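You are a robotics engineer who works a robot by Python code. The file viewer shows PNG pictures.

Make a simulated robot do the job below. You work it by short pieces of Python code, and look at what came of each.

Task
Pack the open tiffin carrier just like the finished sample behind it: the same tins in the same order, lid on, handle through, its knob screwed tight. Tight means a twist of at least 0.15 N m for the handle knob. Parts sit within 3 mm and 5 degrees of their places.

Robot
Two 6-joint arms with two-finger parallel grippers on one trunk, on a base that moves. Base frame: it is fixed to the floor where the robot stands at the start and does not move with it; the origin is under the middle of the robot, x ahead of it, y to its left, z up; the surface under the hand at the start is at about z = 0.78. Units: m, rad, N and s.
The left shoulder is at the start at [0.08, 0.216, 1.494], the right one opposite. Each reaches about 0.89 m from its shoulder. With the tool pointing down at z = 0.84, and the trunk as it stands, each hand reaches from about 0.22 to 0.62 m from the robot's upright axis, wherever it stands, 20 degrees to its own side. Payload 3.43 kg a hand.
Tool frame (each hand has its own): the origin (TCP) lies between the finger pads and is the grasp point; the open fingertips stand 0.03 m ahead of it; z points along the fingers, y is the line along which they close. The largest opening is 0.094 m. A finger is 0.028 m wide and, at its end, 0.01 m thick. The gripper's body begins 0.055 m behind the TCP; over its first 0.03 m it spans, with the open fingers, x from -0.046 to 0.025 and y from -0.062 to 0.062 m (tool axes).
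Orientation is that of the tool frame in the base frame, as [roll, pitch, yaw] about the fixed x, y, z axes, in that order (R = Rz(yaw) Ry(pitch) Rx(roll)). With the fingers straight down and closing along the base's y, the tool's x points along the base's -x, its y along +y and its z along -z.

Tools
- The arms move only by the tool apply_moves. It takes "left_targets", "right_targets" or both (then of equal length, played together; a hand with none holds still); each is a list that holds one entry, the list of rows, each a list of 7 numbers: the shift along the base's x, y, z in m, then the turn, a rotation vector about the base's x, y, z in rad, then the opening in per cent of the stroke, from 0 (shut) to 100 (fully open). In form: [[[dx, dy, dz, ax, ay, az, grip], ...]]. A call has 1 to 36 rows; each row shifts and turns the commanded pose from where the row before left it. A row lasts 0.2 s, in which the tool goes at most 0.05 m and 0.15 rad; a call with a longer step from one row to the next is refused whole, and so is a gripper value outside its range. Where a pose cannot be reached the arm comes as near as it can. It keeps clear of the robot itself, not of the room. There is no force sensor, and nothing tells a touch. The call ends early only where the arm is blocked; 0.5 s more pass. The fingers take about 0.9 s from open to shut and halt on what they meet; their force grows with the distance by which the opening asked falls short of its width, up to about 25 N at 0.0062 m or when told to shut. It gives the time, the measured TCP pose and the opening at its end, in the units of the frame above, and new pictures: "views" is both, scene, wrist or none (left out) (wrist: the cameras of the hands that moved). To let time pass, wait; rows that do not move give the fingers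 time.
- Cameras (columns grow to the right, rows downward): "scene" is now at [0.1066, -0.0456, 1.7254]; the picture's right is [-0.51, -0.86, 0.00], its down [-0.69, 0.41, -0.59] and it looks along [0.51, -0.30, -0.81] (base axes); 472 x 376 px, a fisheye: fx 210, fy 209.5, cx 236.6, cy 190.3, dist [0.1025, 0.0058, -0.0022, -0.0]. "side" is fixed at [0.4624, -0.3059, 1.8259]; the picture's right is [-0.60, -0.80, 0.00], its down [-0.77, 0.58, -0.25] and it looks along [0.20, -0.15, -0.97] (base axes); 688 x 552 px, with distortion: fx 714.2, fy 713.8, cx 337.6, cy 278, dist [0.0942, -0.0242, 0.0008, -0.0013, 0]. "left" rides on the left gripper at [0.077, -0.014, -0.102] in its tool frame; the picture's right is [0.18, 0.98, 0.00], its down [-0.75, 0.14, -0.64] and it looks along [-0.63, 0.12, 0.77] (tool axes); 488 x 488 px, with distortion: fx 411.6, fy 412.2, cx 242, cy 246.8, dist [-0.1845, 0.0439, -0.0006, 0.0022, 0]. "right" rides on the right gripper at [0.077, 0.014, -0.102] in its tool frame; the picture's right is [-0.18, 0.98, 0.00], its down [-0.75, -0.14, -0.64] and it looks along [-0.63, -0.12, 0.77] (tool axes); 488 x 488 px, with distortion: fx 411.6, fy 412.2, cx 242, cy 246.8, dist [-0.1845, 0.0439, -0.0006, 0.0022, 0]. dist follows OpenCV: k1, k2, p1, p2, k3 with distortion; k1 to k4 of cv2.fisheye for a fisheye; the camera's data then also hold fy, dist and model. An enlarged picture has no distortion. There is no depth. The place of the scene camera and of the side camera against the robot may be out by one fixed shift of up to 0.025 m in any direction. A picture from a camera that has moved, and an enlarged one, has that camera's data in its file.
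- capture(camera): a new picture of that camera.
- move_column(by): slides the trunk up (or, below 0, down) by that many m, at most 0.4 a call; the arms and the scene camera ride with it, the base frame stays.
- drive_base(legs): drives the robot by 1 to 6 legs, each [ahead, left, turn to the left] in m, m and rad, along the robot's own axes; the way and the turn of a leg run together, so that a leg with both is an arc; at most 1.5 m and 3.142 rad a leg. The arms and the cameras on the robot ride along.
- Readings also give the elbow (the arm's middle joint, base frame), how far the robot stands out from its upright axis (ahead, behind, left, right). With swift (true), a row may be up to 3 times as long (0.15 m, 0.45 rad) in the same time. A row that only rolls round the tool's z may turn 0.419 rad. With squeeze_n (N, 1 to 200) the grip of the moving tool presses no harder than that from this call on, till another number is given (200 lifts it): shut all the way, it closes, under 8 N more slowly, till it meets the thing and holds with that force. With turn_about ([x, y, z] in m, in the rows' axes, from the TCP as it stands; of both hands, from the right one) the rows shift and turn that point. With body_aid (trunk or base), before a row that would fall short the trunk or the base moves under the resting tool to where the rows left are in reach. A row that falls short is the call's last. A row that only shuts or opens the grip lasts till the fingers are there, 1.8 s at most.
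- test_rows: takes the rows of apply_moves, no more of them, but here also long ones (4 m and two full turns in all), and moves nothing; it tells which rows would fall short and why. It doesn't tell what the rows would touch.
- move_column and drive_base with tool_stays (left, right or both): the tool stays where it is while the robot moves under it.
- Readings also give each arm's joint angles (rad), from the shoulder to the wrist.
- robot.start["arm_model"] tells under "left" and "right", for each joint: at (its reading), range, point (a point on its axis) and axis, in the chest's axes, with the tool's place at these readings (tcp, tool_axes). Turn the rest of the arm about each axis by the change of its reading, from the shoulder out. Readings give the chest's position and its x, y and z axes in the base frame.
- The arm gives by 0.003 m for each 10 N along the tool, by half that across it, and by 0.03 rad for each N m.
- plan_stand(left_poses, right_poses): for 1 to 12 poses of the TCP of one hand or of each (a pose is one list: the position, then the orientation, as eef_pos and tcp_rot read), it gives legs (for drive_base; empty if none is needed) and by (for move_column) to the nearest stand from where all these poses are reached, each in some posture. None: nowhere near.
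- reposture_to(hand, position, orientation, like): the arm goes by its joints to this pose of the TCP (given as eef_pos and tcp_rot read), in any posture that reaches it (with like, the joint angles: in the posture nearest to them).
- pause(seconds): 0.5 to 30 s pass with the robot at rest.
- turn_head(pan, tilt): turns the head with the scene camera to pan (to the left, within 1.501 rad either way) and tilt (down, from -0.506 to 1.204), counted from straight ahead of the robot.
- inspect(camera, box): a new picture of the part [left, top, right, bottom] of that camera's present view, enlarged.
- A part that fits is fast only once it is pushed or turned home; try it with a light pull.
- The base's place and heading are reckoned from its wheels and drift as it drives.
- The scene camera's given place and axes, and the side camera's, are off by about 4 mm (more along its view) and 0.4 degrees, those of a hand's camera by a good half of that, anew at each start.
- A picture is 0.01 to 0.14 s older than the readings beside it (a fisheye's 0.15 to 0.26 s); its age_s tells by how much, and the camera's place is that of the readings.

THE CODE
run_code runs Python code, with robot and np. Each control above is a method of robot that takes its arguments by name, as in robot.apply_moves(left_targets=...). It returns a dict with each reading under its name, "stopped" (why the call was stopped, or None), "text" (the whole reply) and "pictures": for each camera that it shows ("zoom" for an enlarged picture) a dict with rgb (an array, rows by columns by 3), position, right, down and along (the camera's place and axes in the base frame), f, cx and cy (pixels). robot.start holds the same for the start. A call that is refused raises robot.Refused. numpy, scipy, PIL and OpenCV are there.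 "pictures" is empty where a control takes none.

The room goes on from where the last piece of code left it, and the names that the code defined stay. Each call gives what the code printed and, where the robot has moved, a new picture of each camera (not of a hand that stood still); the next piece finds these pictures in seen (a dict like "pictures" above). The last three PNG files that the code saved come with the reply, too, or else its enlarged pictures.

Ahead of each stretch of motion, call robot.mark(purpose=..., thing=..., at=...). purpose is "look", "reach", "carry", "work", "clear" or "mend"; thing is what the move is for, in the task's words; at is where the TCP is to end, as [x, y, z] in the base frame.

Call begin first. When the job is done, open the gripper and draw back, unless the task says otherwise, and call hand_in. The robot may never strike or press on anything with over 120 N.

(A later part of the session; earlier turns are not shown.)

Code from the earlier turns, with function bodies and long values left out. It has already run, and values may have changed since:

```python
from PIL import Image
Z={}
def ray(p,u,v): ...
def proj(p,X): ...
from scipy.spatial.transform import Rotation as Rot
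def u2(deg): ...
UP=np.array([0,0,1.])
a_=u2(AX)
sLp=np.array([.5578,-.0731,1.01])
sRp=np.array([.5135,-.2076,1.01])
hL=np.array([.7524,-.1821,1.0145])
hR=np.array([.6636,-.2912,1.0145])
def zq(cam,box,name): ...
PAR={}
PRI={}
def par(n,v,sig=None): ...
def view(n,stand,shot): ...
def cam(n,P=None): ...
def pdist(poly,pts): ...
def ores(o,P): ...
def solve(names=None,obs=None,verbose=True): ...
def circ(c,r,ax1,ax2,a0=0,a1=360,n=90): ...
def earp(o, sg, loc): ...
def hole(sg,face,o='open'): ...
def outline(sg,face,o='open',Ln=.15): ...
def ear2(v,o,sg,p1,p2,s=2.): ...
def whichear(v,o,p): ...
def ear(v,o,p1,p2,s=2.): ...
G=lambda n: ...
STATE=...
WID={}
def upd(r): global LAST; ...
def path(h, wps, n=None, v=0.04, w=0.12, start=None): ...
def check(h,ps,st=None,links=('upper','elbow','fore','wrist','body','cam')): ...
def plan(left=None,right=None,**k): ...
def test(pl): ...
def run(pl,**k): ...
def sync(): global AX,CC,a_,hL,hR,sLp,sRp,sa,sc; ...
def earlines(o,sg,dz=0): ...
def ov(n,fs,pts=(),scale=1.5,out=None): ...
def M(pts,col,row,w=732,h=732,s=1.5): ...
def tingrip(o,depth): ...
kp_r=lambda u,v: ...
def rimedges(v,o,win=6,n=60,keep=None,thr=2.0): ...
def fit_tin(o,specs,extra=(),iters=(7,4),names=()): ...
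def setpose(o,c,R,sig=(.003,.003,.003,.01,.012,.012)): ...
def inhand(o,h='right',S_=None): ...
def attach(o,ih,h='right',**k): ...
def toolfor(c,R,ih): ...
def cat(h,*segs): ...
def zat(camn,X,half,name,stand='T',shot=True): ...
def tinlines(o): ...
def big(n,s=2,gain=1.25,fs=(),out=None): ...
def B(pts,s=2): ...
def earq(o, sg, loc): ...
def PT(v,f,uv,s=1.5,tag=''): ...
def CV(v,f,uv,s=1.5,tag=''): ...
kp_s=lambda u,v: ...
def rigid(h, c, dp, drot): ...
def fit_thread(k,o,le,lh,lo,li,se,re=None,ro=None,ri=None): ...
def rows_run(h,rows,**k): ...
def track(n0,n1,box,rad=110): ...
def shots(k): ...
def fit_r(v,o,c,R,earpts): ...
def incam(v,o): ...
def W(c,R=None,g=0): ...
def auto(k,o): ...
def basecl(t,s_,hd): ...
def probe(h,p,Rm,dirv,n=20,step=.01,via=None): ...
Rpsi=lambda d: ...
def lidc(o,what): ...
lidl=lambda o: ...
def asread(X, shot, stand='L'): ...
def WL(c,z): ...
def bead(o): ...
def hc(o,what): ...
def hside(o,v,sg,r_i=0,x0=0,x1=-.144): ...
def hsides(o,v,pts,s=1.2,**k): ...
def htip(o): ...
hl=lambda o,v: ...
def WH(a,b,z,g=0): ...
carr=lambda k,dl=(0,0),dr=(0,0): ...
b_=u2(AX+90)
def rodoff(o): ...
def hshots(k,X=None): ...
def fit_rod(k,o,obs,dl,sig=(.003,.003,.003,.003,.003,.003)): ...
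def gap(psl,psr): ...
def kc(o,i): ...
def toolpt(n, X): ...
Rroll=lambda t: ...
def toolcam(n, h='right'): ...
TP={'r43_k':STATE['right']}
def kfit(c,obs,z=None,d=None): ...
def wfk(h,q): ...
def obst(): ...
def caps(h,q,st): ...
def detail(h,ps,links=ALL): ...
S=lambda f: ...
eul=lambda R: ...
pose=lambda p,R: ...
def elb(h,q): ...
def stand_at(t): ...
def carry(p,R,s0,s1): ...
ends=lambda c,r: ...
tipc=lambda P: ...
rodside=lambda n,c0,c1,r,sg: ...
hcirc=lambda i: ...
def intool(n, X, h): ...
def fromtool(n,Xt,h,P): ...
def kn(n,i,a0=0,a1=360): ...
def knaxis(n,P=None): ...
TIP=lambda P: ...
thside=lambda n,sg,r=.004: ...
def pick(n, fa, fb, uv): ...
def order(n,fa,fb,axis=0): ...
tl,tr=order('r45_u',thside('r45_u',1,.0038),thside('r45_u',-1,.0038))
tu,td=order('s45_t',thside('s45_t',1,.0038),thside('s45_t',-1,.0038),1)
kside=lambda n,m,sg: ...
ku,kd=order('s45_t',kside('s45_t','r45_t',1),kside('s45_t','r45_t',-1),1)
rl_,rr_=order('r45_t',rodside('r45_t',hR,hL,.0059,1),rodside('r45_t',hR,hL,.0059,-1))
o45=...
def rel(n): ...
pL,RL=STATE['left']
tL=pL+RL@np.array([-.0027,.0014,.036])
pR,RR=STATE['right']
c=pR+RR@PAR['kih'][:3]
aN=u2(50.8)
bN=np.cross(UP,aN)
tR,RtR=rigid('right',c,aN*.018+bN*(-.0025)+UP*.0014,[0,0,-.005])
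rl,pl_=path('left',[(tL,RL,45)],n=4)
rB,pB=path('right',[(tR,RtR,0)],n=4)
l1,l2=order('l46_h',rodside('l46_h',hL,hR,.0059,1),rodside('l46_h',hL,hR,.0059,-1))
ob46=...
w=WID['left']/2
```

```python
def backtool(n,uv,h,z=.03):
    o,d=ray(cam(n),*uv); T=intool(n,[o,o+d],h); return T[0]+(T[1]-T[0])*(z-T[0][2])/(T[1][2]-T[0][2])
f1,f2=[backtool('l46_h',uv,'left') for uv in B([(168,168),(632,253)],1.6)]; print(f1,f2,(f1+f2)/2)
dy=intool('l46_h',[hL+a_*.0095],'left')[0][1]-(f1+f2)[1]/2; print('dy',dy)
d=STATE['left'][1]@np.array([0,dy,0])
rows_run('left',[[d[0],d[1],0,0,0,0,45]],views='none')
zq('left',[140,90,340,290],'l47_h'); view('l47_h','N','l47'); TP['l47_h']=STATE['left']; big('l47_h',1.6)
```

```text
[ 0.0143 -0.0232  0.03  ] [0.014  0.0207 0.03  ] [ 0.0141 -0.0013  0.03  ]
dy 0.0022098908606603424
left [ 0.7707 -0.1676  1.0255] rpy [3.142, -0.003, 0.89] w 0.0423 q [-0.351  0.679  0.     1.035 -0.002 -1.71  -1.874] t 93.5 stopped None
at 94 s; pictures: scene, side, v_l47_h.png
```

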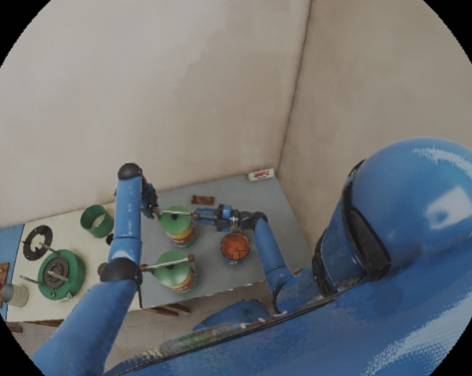

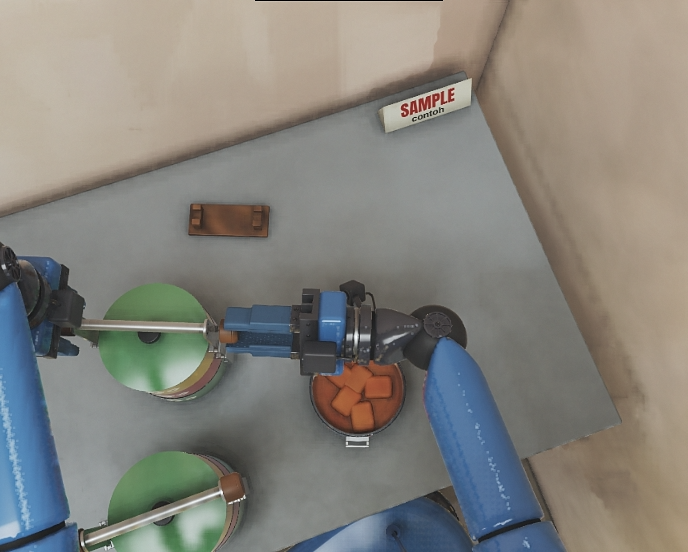

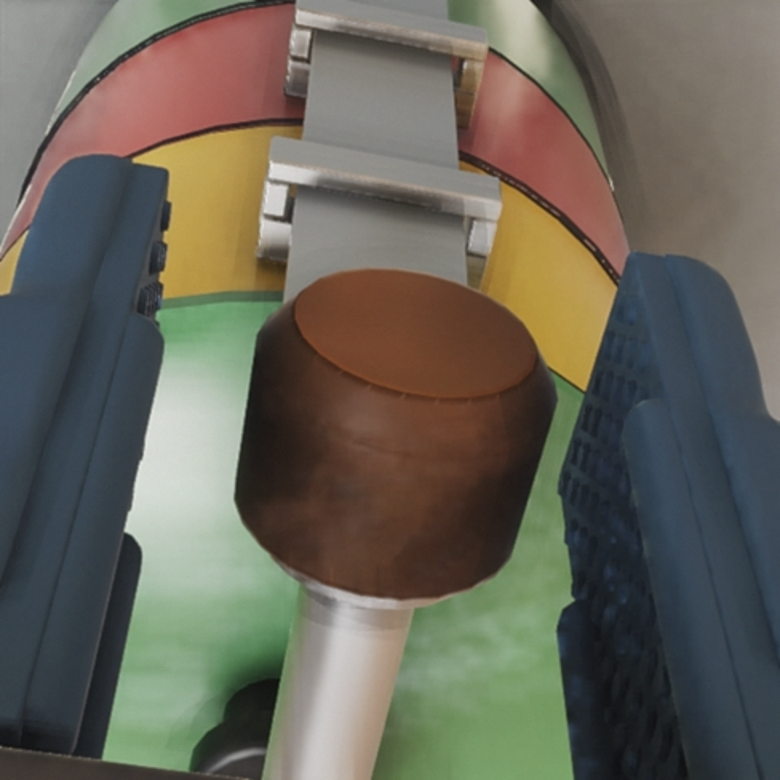

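```python
d=STATE['left'][1]@np.array([0,.0015,0])
robot.mark(purpose="work",thing="handle (hold its head)",at=[float(x) for x in STATE['left'][0]+d])
rows_run('left',[[d[0],d[1],0,0,0,0,45],[0,0,0,0,0,0,0]],views='none',squeeze_n=200)
zq('left',[140,90,340,290],'l48_h'); view('l48_h','N','l48'); TP['l48_h']=STATE['left']; big('l48_h',1.6)
zat('side',hR-a_*.015,30,'s48_t'); big('s48_t',1.4)
zq('right',[170,10,330,170],'r48_t'); view('r48_t','N','r48'); TP['r48_t']=STATE['right']; big('r48_t',1.6,gain=1.5)
```

```text
left [ 0.7742 -0.1684  1.0256] rpy [-3.14, -0.003, 0.889] w 0.027 q [-0.351  0.691  0.     1.011 -0.002 -1.702 -1.874] t 94.6 stopped None
at 95 s; pictures: scene, left, side, v_l48_h.png, v_s48_t.png, v_r48_t.png
```

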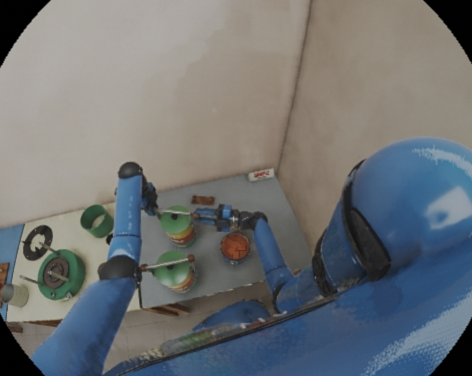

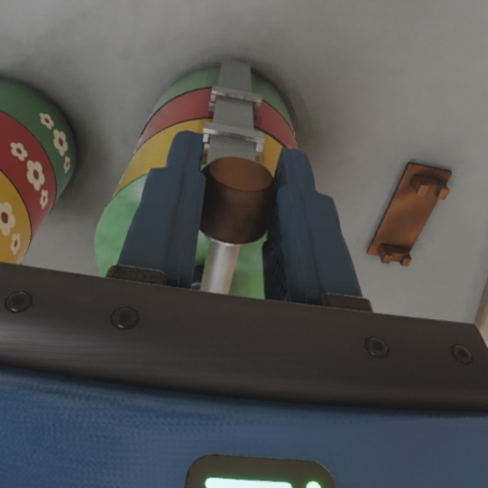

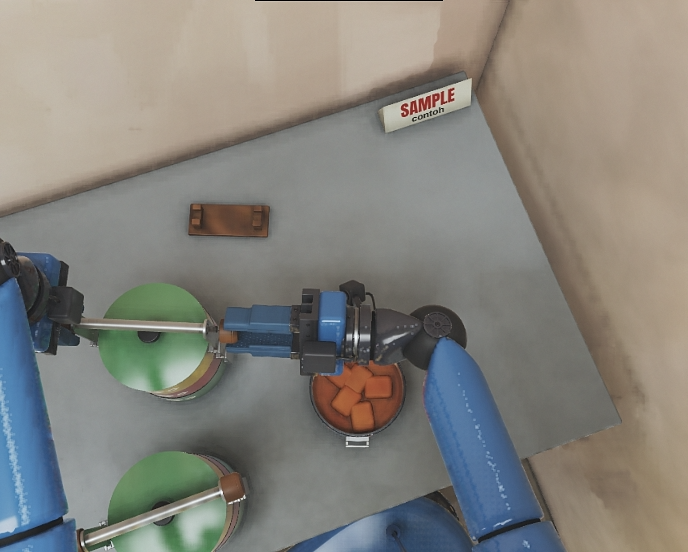

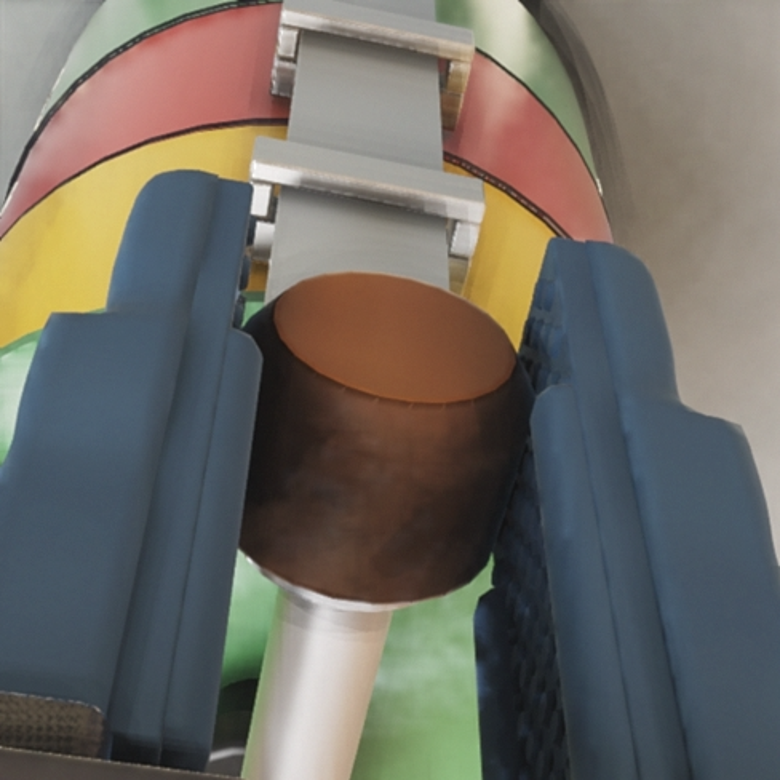

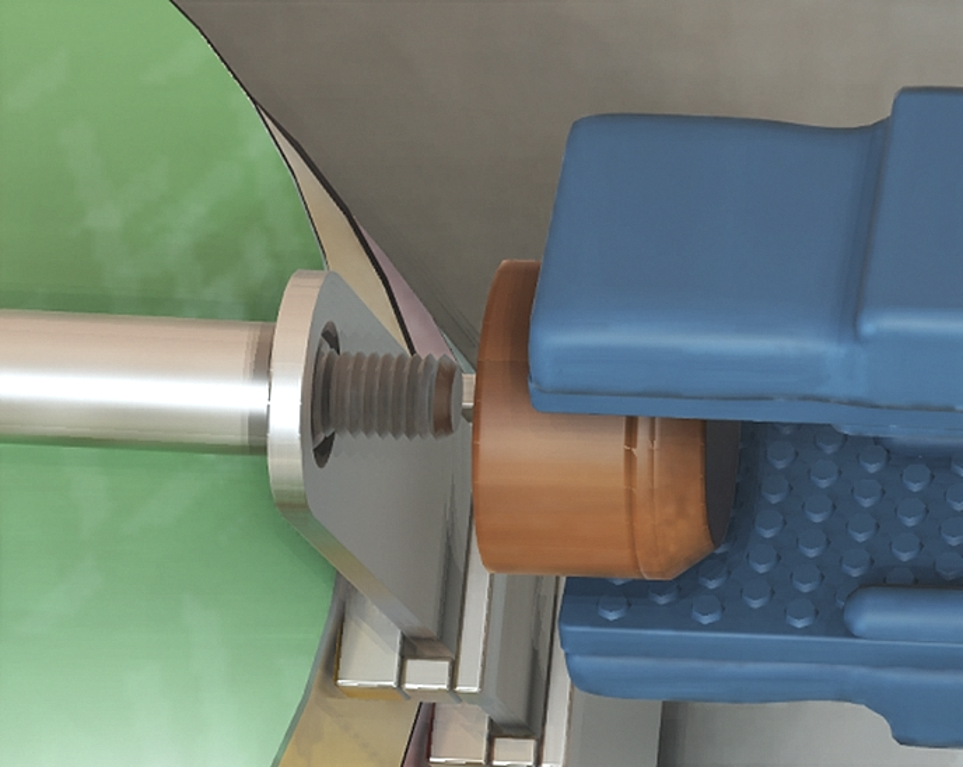

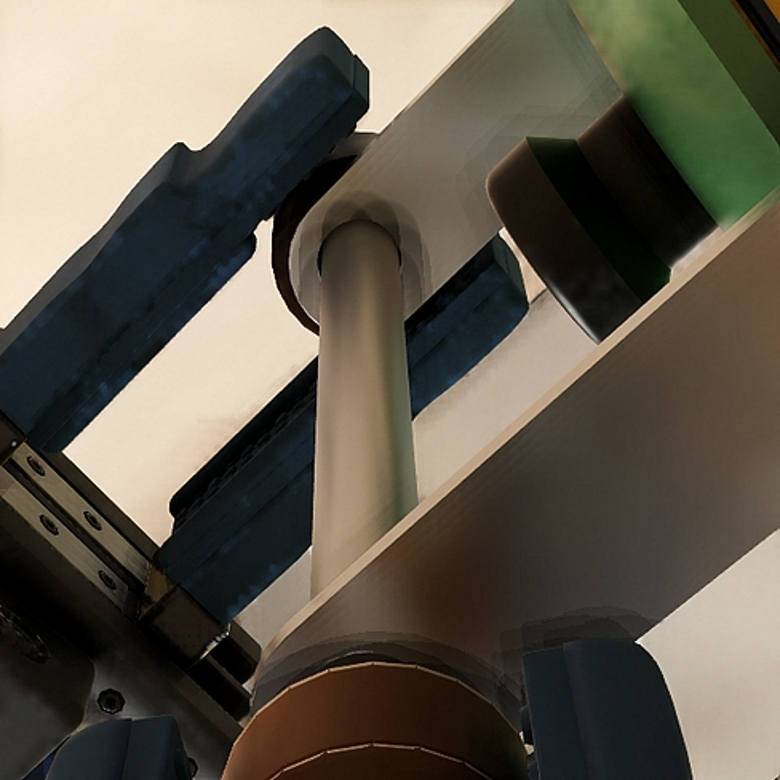

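```python
par('shot_r48',PAR['shot_r45'],[.003]*3+[.004,.004,.005]); view('s48_t','0','s48'); par('shot_s48',np.zeros(6),[.002]*3+[1e-4]*3)
tu,td=order('s48_t',thside('s48_t',1,.0038),thside('s48_t',-1,.0038),1)
ku,kd=order('s48_t',kside('s48_t','r48_t',1),kside('s48_t','r48_t',-1),1)
rodS=lambda n,sg:(lambda P:rodside(n,hR+b_*P['thr'][0]+UP*P['thr'][1],hL+b_*P['thr'][0]+UP*P['thr'][1],.0059,sg)(P))
rl_,rr_=order('r48_t',rodS('r48_t',1),rodS('r48_t',-1))
o48=[CV('r48_t',outline(-1,1),B([(640,641),(778,530)],1.6),s=2,tag='outl'),
CV('r48_t',outline(-1,-1),B([(300,607),(418,503),(600,344),(778,187)],1.6),s=2,tag='outl2'),
CV('r48_t',rl_,B([(319,340),(314,500),(311,590)],1.6),s=1.5,tag='rodl'),CV('r48_t',rr_,B([(406,320),(413,420),(418,495)],1.6),s=1.5,tag='rodr'),
CV('r48_t',kn('r48_t',0),B([(373,662),(325,671),(422,667),(283,691),(465,686),(250,722),(500,714)],1.6),tag='k0'),
CV('r48_t',kn('r48_t',1),B([(372,744),(322,753),(421,750),(468,770)],1.6),tag='k1'),
CV('s48_t',hole(-1,1),B([(330,322),(321,467),(311,395)],1.4),tag='shole'),
CV('s48_t',tu,B([(365,353),(430,355)],1.4),tag='stu'),CV('s48_t',td,B([(360,435),(425,438)],1.4),tag='std'),
CV('s48_t',kn('r48_t',0),B([(503,261),(487,295),(477,360),(473,430),(475,500),(484,562)],1.4),tag='sk0'),
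CV('s48_t',kd,B([(500,573),(630,578)],1.4),tag='skd'),CV('s48_t',ku,B([(525,260)],1.4),tag='sku')]
solve(['shot_r48','shot_s48'],o48); v,d=rel('r48_t')
big('s48_t',1.4,fs=[kn('r48_t',0),kn('r48_t',1),hole(-1,1),tu,td]); big('r48_t',1.6,gain=1.5,fs=[kn('r48_t',0),hole(-1,1),outline(-1,1),outline(-1,-1),rl_,rr_,hole(1,-1)])
```

```text
cost 13.9 n 51
  shot_r48 [-0.0002  0.0033 -0.0012 -0.0032 -0.0041  0.0099] +- [0.0006 0.0003 0.0007 0.0036 0.0036 0.0036]
  shot_s48 [ 0.0001 -0.0003 -0.0001 -0.     -0.      0.    ] +- [0.0005 0.0002 0.0018 0.0001 0.0001 0.0001]
r48_t:outl 0.8 | r48_t:outl2 0.8 | r48_t:rodl 1.2 | r48_t:rodr 0.4 | r48_t:k0 1.8 | r48_t:k1 2.2 | s48_t:shole 1.0 | s48_t:stu 0.3 | s48_t:std 2.4 | s48_t:sk0 0.7 | s48_t:skd 1.0 | s48_t:sku 0.4
tip - knob face (a,b,z) mm [ 4.76 -1.24 -0.07] axis b,z deg [0.32 0.05]
at 95 s; pictures: v_s48_t.png, v_r48_t.png
```

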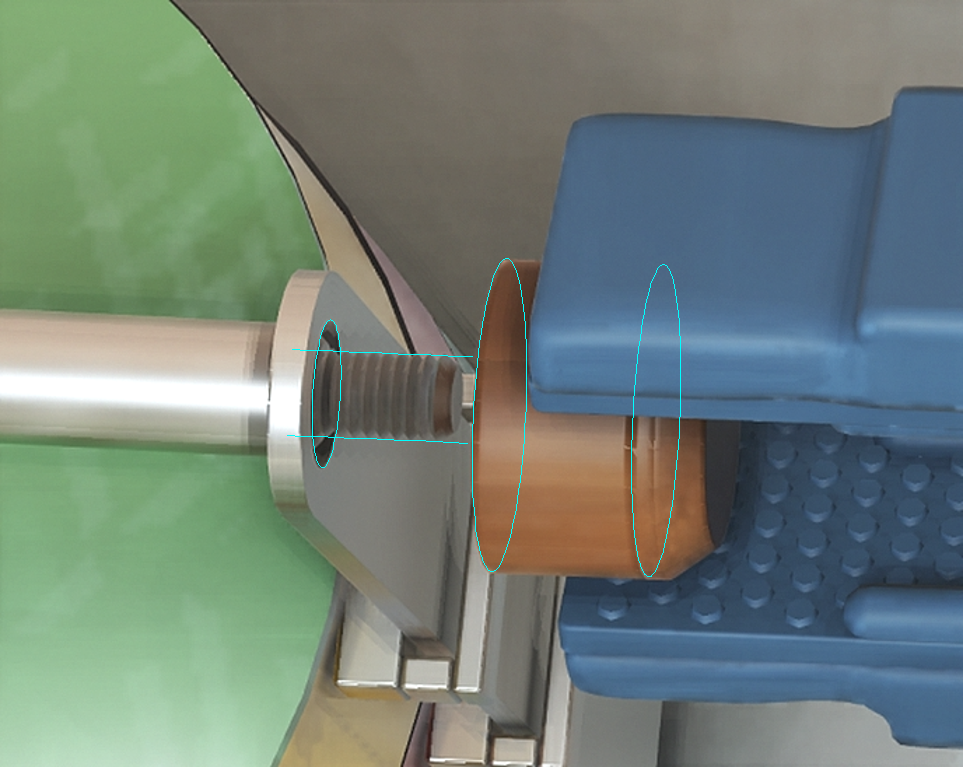

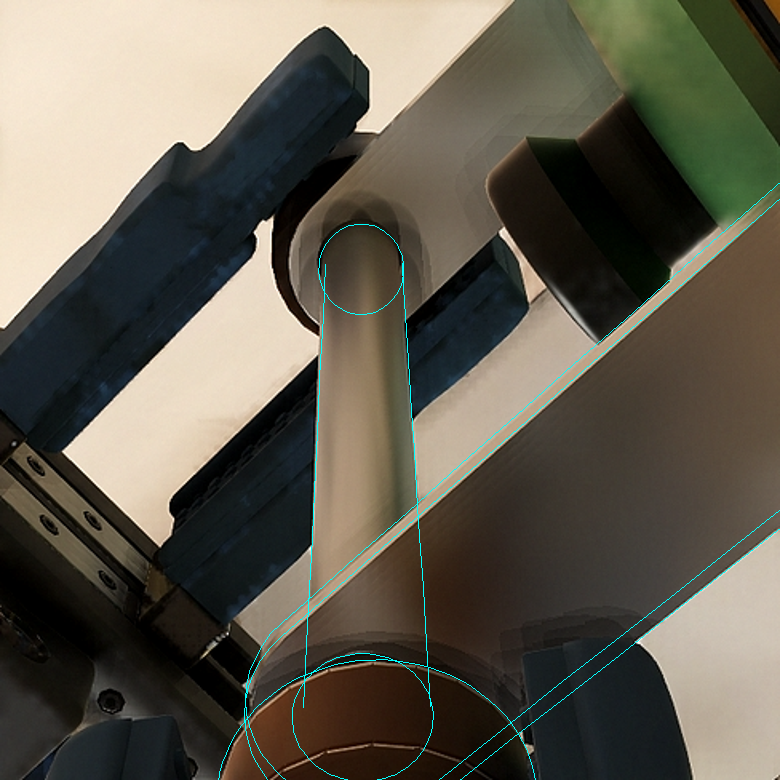

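```python
robot.mark(purpose="carry",thing="handle knob",at=[float(x) for x in STATE['right'][0]+aN*.008])
rows_run('right',[np.r_[aN*.003-bN*.0015,0,0,-.003,0],np.r_[aN*.003,0,0,0,0],np.r_[aN*.002,0,0,0,0]],views='none')
BOX=None
def sidepic(name,fs=(),s=1.4):
    global BOX
    if BOX is None:
        uv=proj(robot.capture(camera='side')['pictures']['side'],hR-a_*.012-PAR['com'])[0]; BOX=[int(uv[0]-40),int(uv[1]-32),int(uv[0]+40),int(uv[1]+32)]
    zq('side',BOX,name); view(name,'0',None); big(name,s,fs=fs)
sidepic('s49_t')
zq('right',[150,10,350,210],'r49_t'); view('r49_t','N','r49'); TP['r49_t']=STATE['right']; big('r49_t',1.6,gain=1.5)
```

```text
right [ 0.645  -0.3266  1.0099] rpy [-1.566, 0.562, -0.679] w 0.0267 q [ 0.298 -0.082  0.     1.421  1.662 -1.223 -2.827] t 95.5 stopped None
at 96 s; pictures: scene, right, side, v_s49_t.png, v_r49_t.png
```

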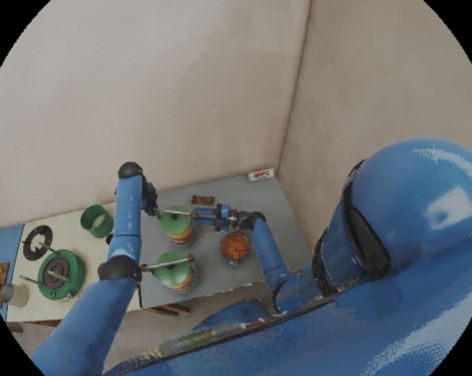

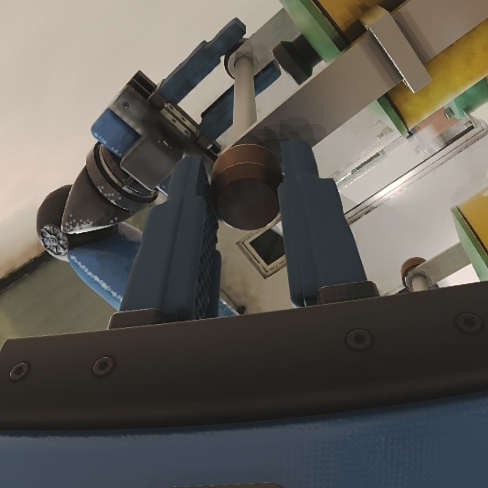

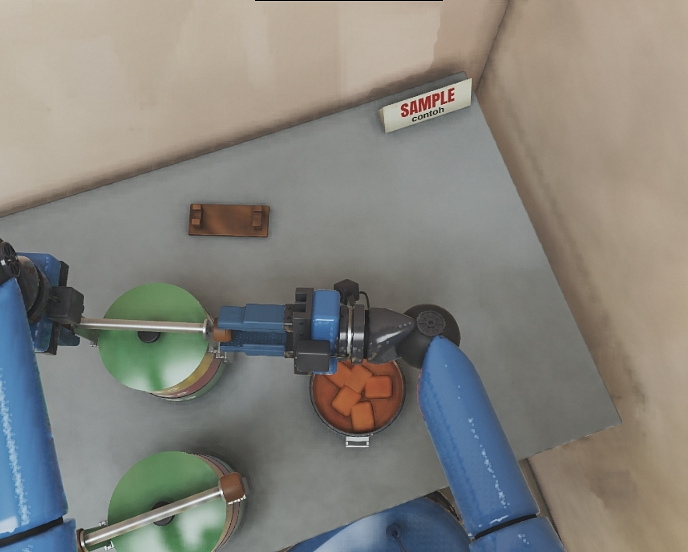

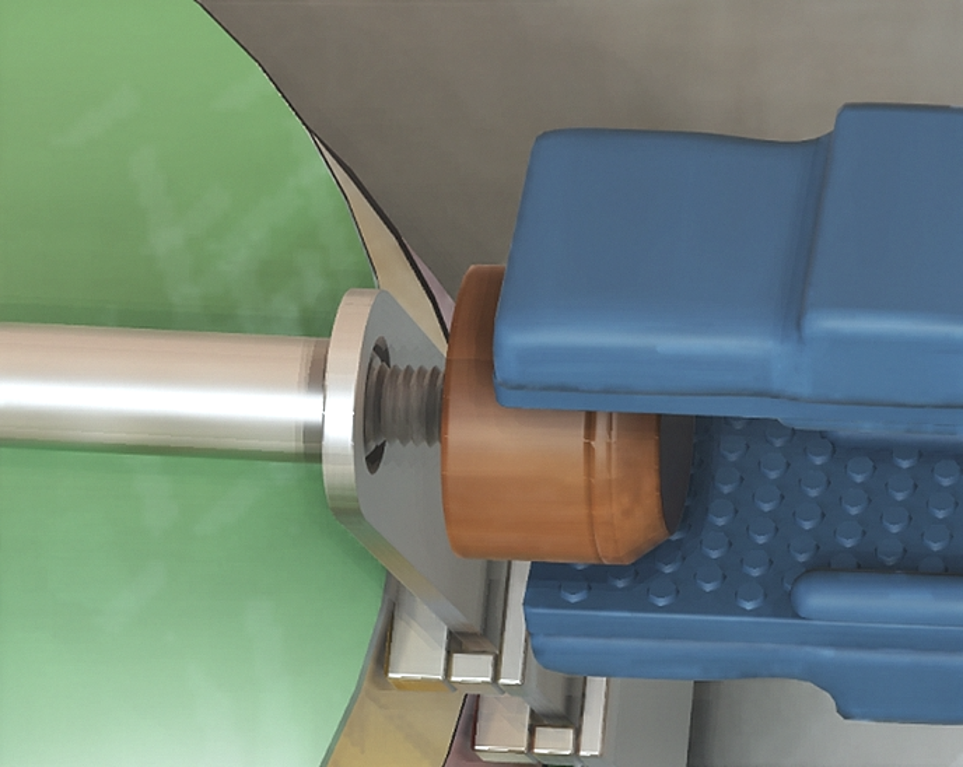

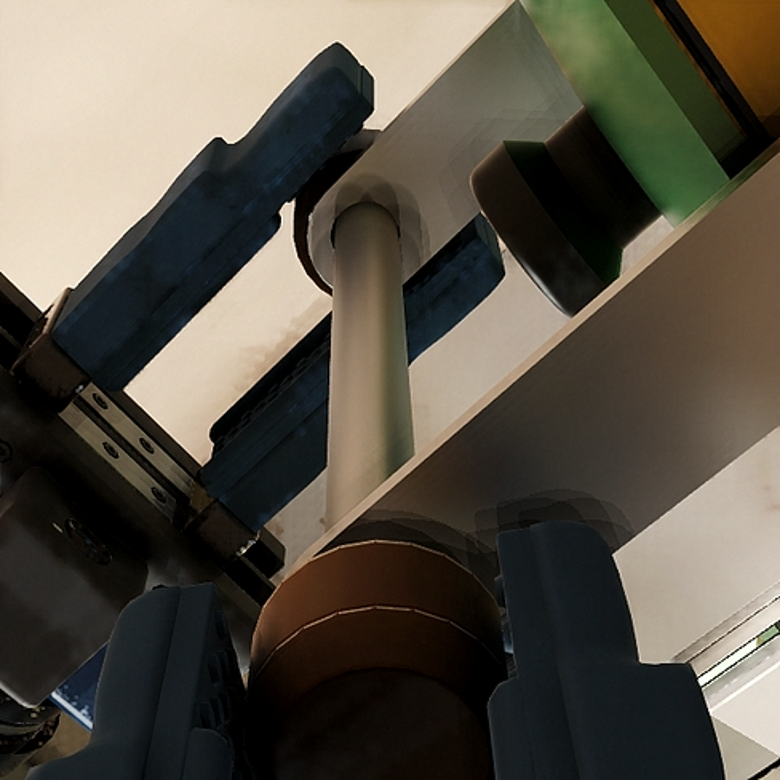

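```python
zt=STATE['right'][1][:,2]; print(zt,np.degrees(np.arctan2(zt[1],zt[0])))
ZT=(zt+TP['r48_t'][1][:,2]+u2(50.6))/3; ZT/=np.linalg.norm(ZT); print(ZT)
robot.mark(purpose="work",thing="handle knob (screw it on)",at=[float(x) for x in STATE['right'][0]+aN*.008])
rows=[np.r_[aN*.002,ZT*.1,0]]+[np.r_[0,0,0,ZT*.37,0]]*4
try:
    rows_run('right',rows,views='none')
except robot.Refused as e: print('refused',e)
sidepic('s50_t')
zq('right',[150,60,350,260],'r50_t'); view('r50_t','N','r50'); TP['r50_t']=STATE['right']; big('r50_t',1.6,gain=1.5)
```

```text
[0.63   0.7766 0.0041] 50.94972463373356
[0.6318 0.7751 0.0021]
right [ 0.6466 -0.3241  1.0105] rpy [1.576, 0.997, 2.465] w 0.0267 q [ 0.29  -0.082  0.     1.429  1.653 -1.215 -1.236] t 97.1 stopped None
at 97 s; pictures: scene, right, side, v_s50_t.png, v_r50_t.png
```

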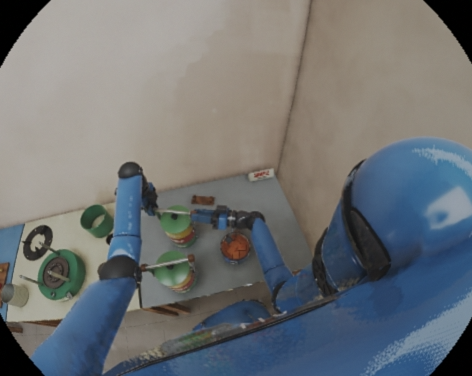

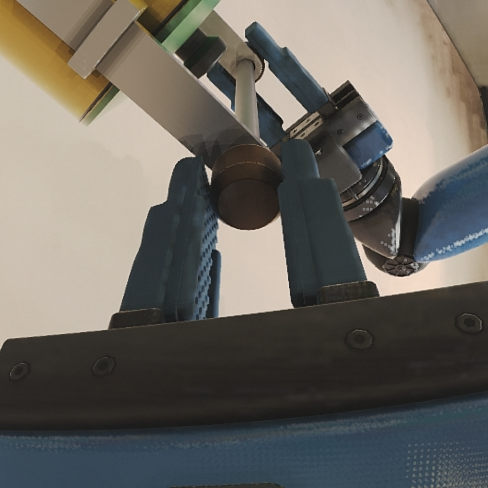

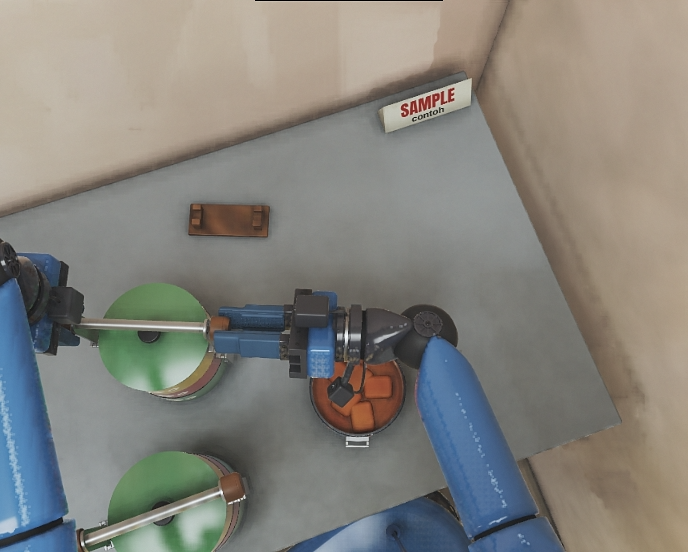

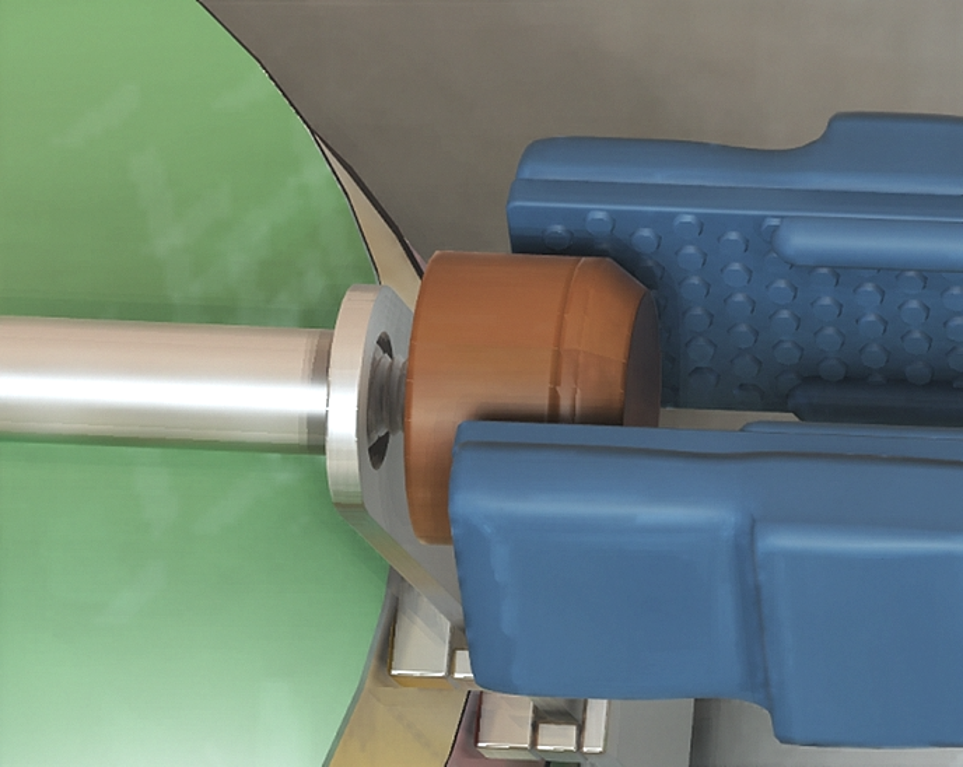

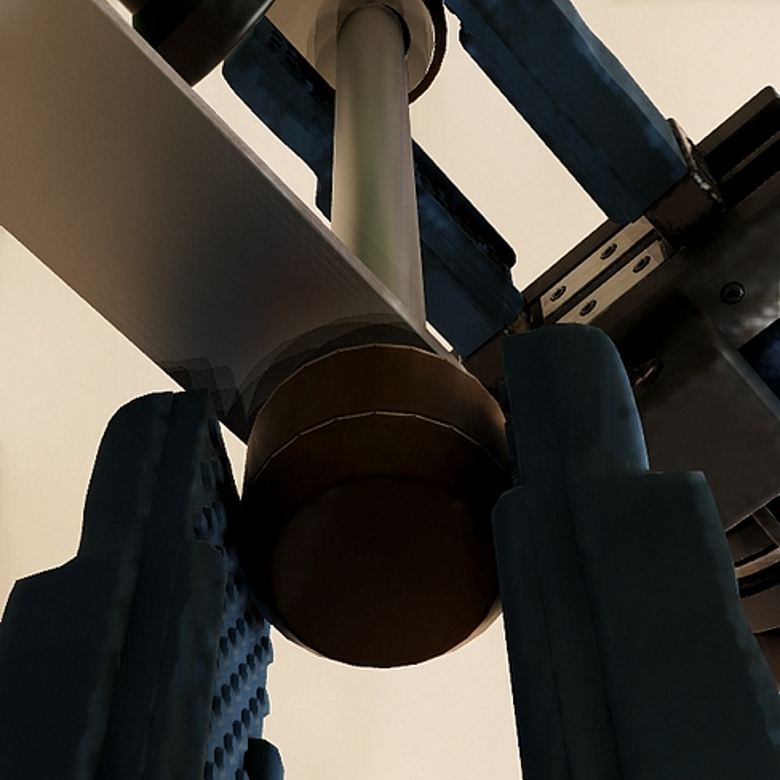

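```python
ECC=-0.0009
def screw(total,adv,extra=np.zeros(3),g=0,step=.38):
    # pure rolls with a shifting row between them, which follows the thread and the knob's orbit
    n=max(1,int(round(total/(2*step+.14)))); rows=[]; x=STATE['right'][1][:,0]
    per=total/n; big_=(per-.14)/2 if per>.3 else 0
    for i in range(n):
        x2=Rot.from_rotvec(ZT*per).as_matrix()@x; sh=-ECC*(x2-x)+ZT*adv/n+(extra if i==0 else 0); x=x2
        if big_: rows+=[np.r_[0,0,0,ZT*big_,g],np.r_[sh,ZT*.14,g],np.r_[0,0,0,ZT*big_,g]]
        else: rows+=[np.r_[sh/2,ZT*per/2,g]]*2
    return rows
rows_run('right',screw(1.7,.001,bN*.0007),views='none')
sidepic('s51_t')
zq('right',[150,60,350,260],'r51_t'); view('r51_t','N','r51'); TP['r51_t']=STATE['right']; big('r51_t',1.6,gain=1.3)
```

```text
right [ 0.6458 -0.3232  1.0125] rpy [1.561, -0.707, 2.47] w 0.0267 q [ 0.29  -0.08   0.     1.424  1.665 -1.216  0.463] t 98.7 stopped None
at 99 s; pictures: scene, right, side, v_s51_t.png, v_r51_t.png
```

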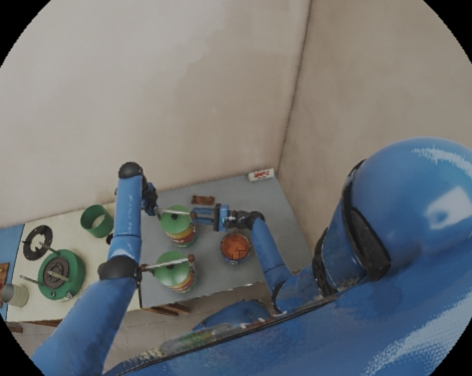

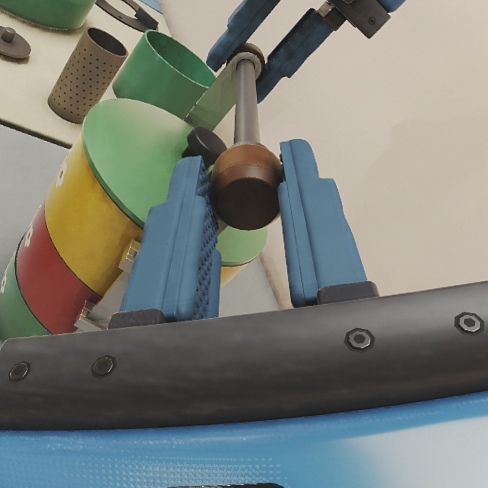

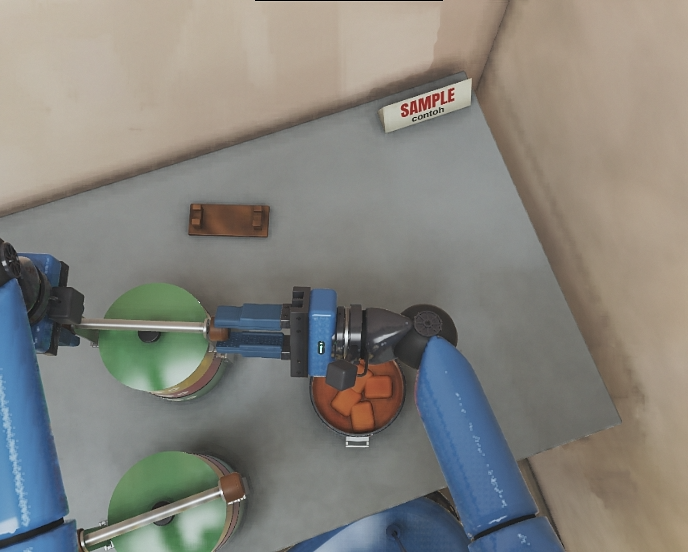

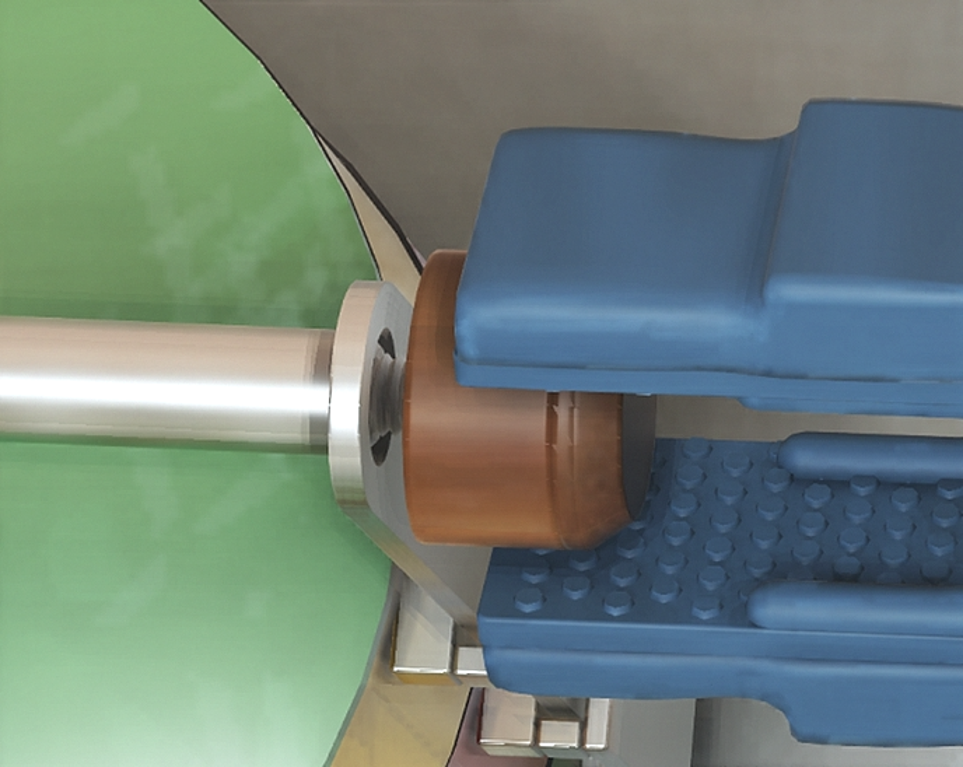

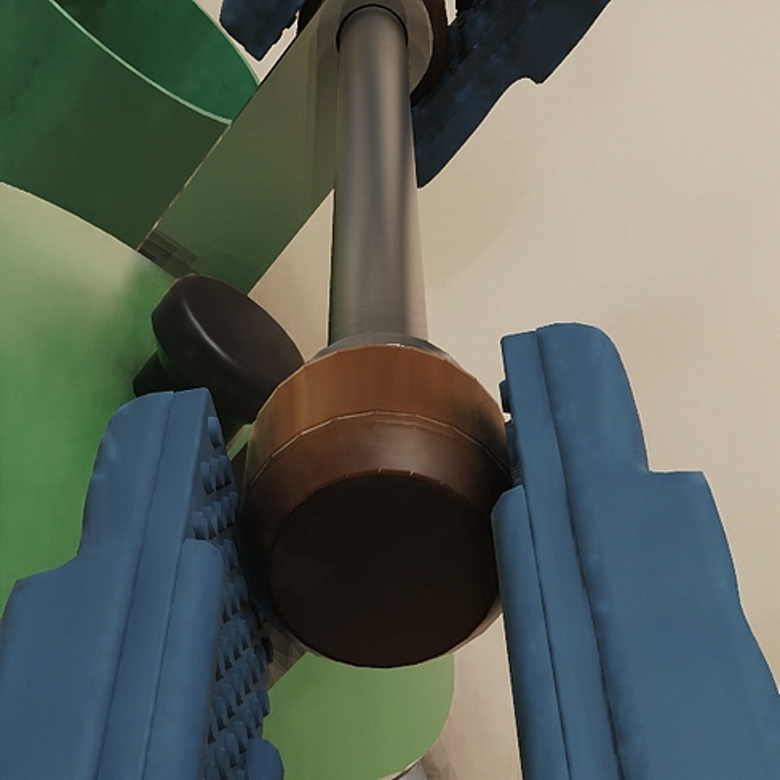

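```python
rows_run('right',screw(2.45,.0008,bN*.0004),views='none')
sidepic('s52_t')
zq('right',[150,60,350,260],'r52_t'); view('r52_t','N','r52'); TP['r52_t']=STATE['right']; big('r52_t',1.6,gain=1.3)
```

```text
right [ 0.6472 -0.3239  1.0116] rpy [-1.565, 0.012, -0.69] w 0.0267 q [ 0.286 -0.084  0.     1.428  1.665 -1.203  2.908] t 100.8 stopped None
at 101 s; pictures: scene, right, side, v_s52_t.png, v_r52_t.png
```

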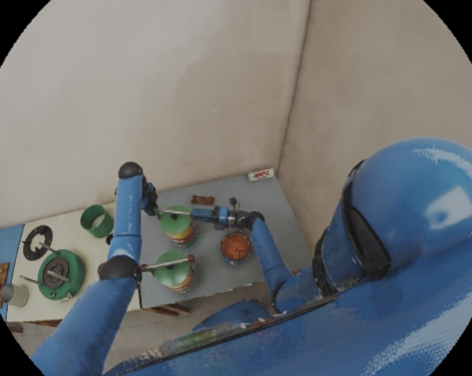

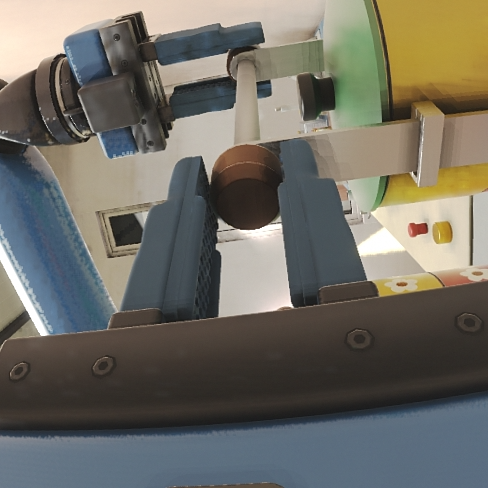

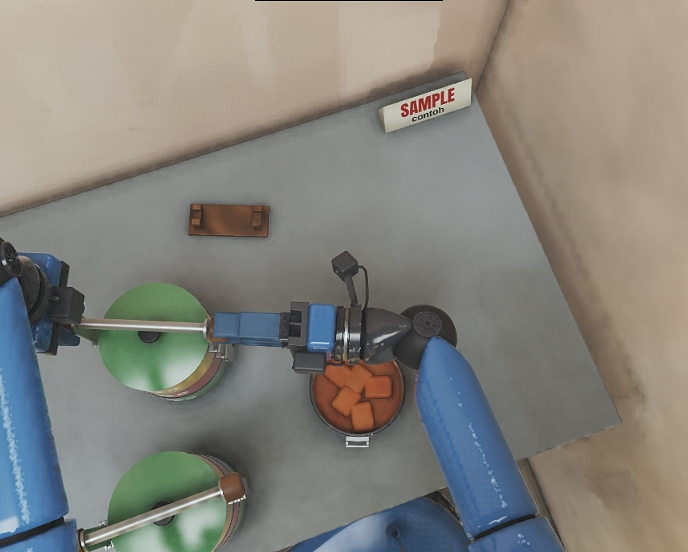

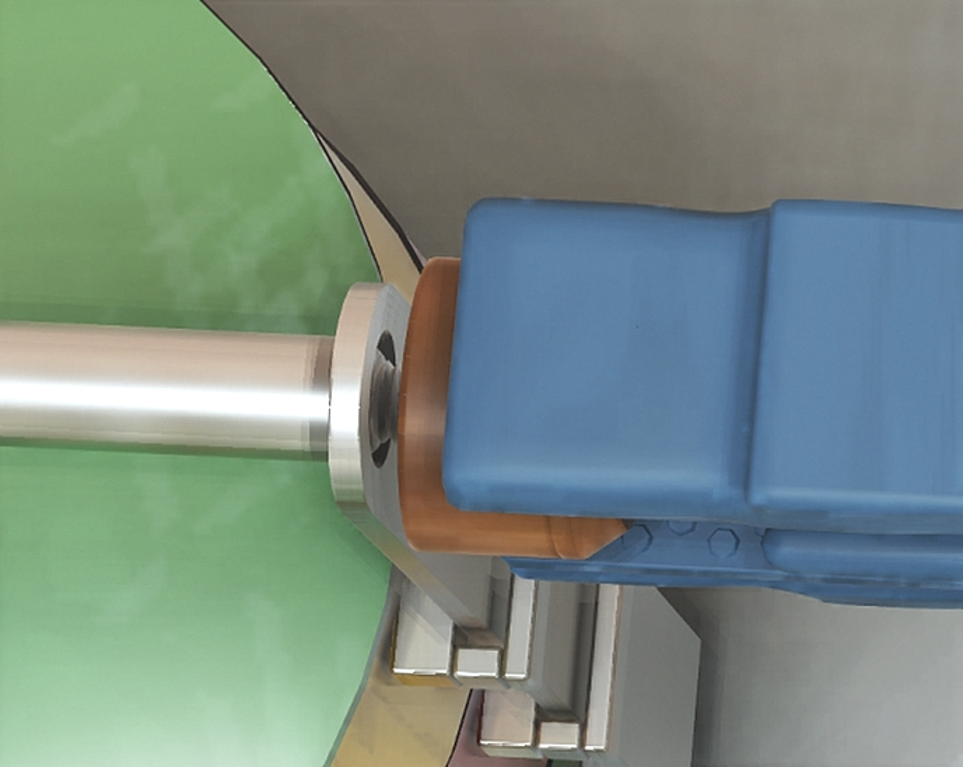

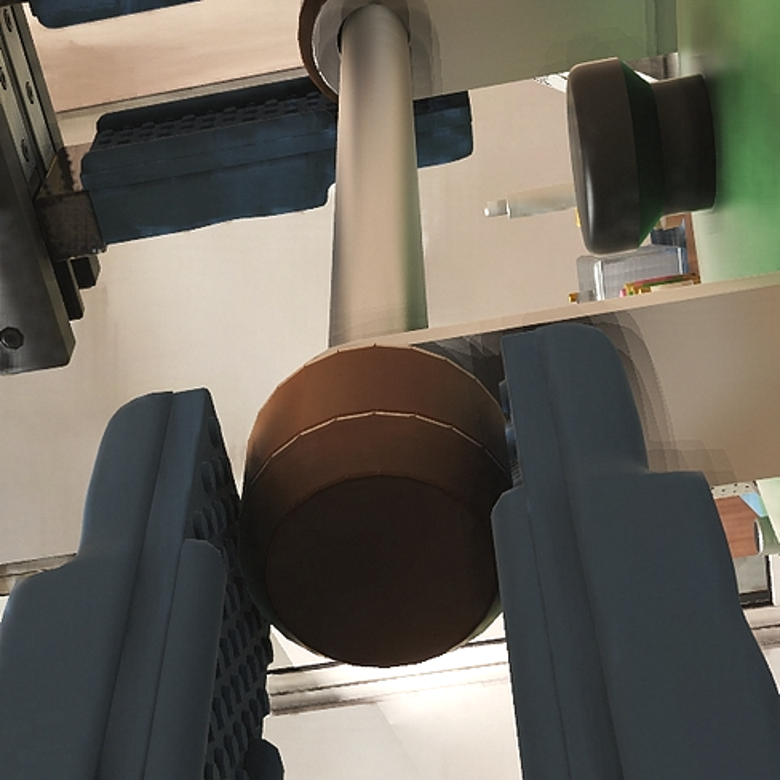

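```python
def edges(n):
    a=Z[n]['rgb'].astype(float); out=[]
    br=(a[...,0]-a[...,2])/(a.sum(2)+30)
    # the knob's front rim: leftmost brown, and the upright's inner edge, along rows near the axis
    xs=[]
    for y in range(270,330,4):
        row=br[y-1:y+2].mean(0); x0=262
        k=x0+np.argmax(row[x0:]>0.13); xs.append(k-1+(0.13-row[k-1])/(row[k]-row[k-1]))
    us=[]
    for y in list(range(334,350,2)):
        gr=(a[y,:,1]-(a[y,:,0]+a[y,:,2])/2); x0=200; k=x0+np.argmax(gr[x0:]<12); us.append(k-1+(gr[k-1]-12)/(gr[k-1]-gr[k]))
    return np.min(xs),np.mean(us)
for n in['s49_t','s50_t','s51_t','s52_t']:
    k,u=edges(n); print(n,round(k,2),round(u,2),'diff mm',round((k-u)/7.57,2))
zat('side',sRp,32,'s52_s'); big('s52_s',1.4)
```

```text
s49_t 314.18 232.93 diff mm 10.73
s50_t 287.84 234.89 diff mm 6.99
s51_t 287.15 244.09 diff mm 5.69
s52_t 283.58 239.96 diff mm 5.76
at 101 s; pictures: v_s52_s.png
```

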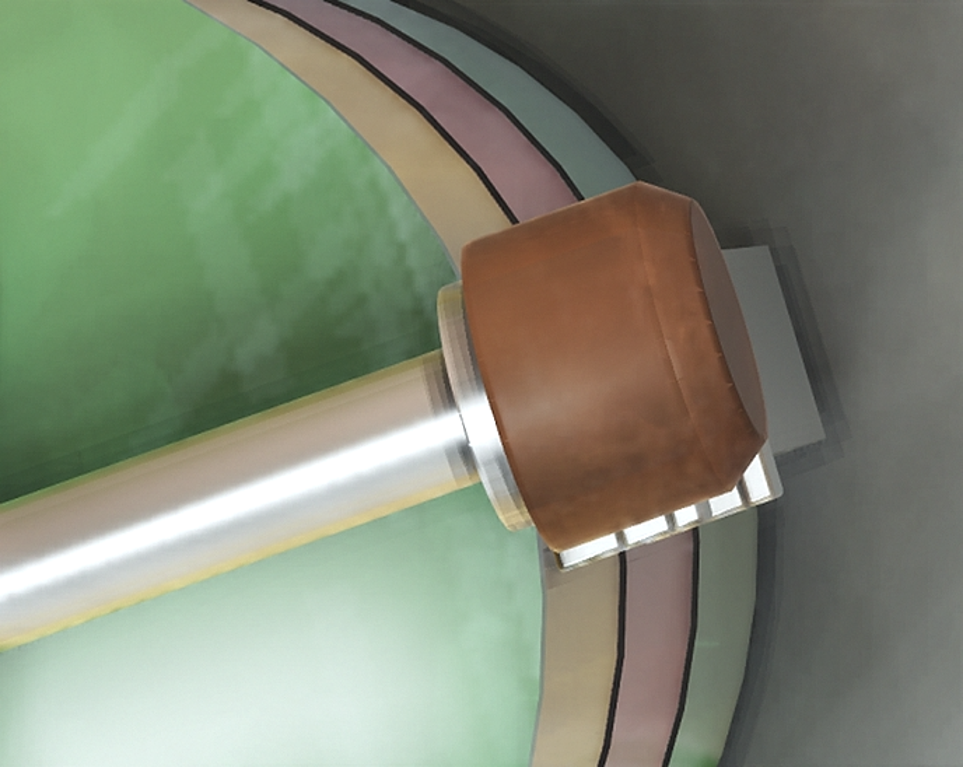

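```python
print([n for n in Z if n.startswith('s')])
zat('side',sLp,32,'s52_l'); big('s52_l',1.4)
ims=[Z[n]['rgb'][190:400,200:330] for n in['s49_t','s50_t','s51_t','s52_t']]
Image.fromarray(np.concatenate(ims,1)).resize((520*3,210*3),Image.BICUBIC).save('cmp.png')
```

```text
['s_open', 's_handle', 's_lid', 's_red', 's_yel', 's_blue', 's_knob', 's_sample', 's_head', 's_tip', 's_e_blue', 's_e_blue2', 's4_red', 's5_eR', 's5_tin', 's6_eR', 's7_eR', 's8_eR', 's9_eR', 's10_eR', 's11_eR', 's12_eR', 's14_open', 's16_eR', 's17_eR', 's18_eR', 's_full', 's20_open', 's25_lid', 's26_lid', 's29_lid', 's32_tip', 's33_t', 's33_R', 's34_t', 's35_t', 's36_tip', 's37_tip', 's38_tip', 's39_tip', 's44_a', 's45_t', 's46_t', 's48_t', 's49_t', 's50_t', 's51_t', 's52_t', 's52_s']
at 101 s; pictures: v_s52_l.png, cmp.png
```

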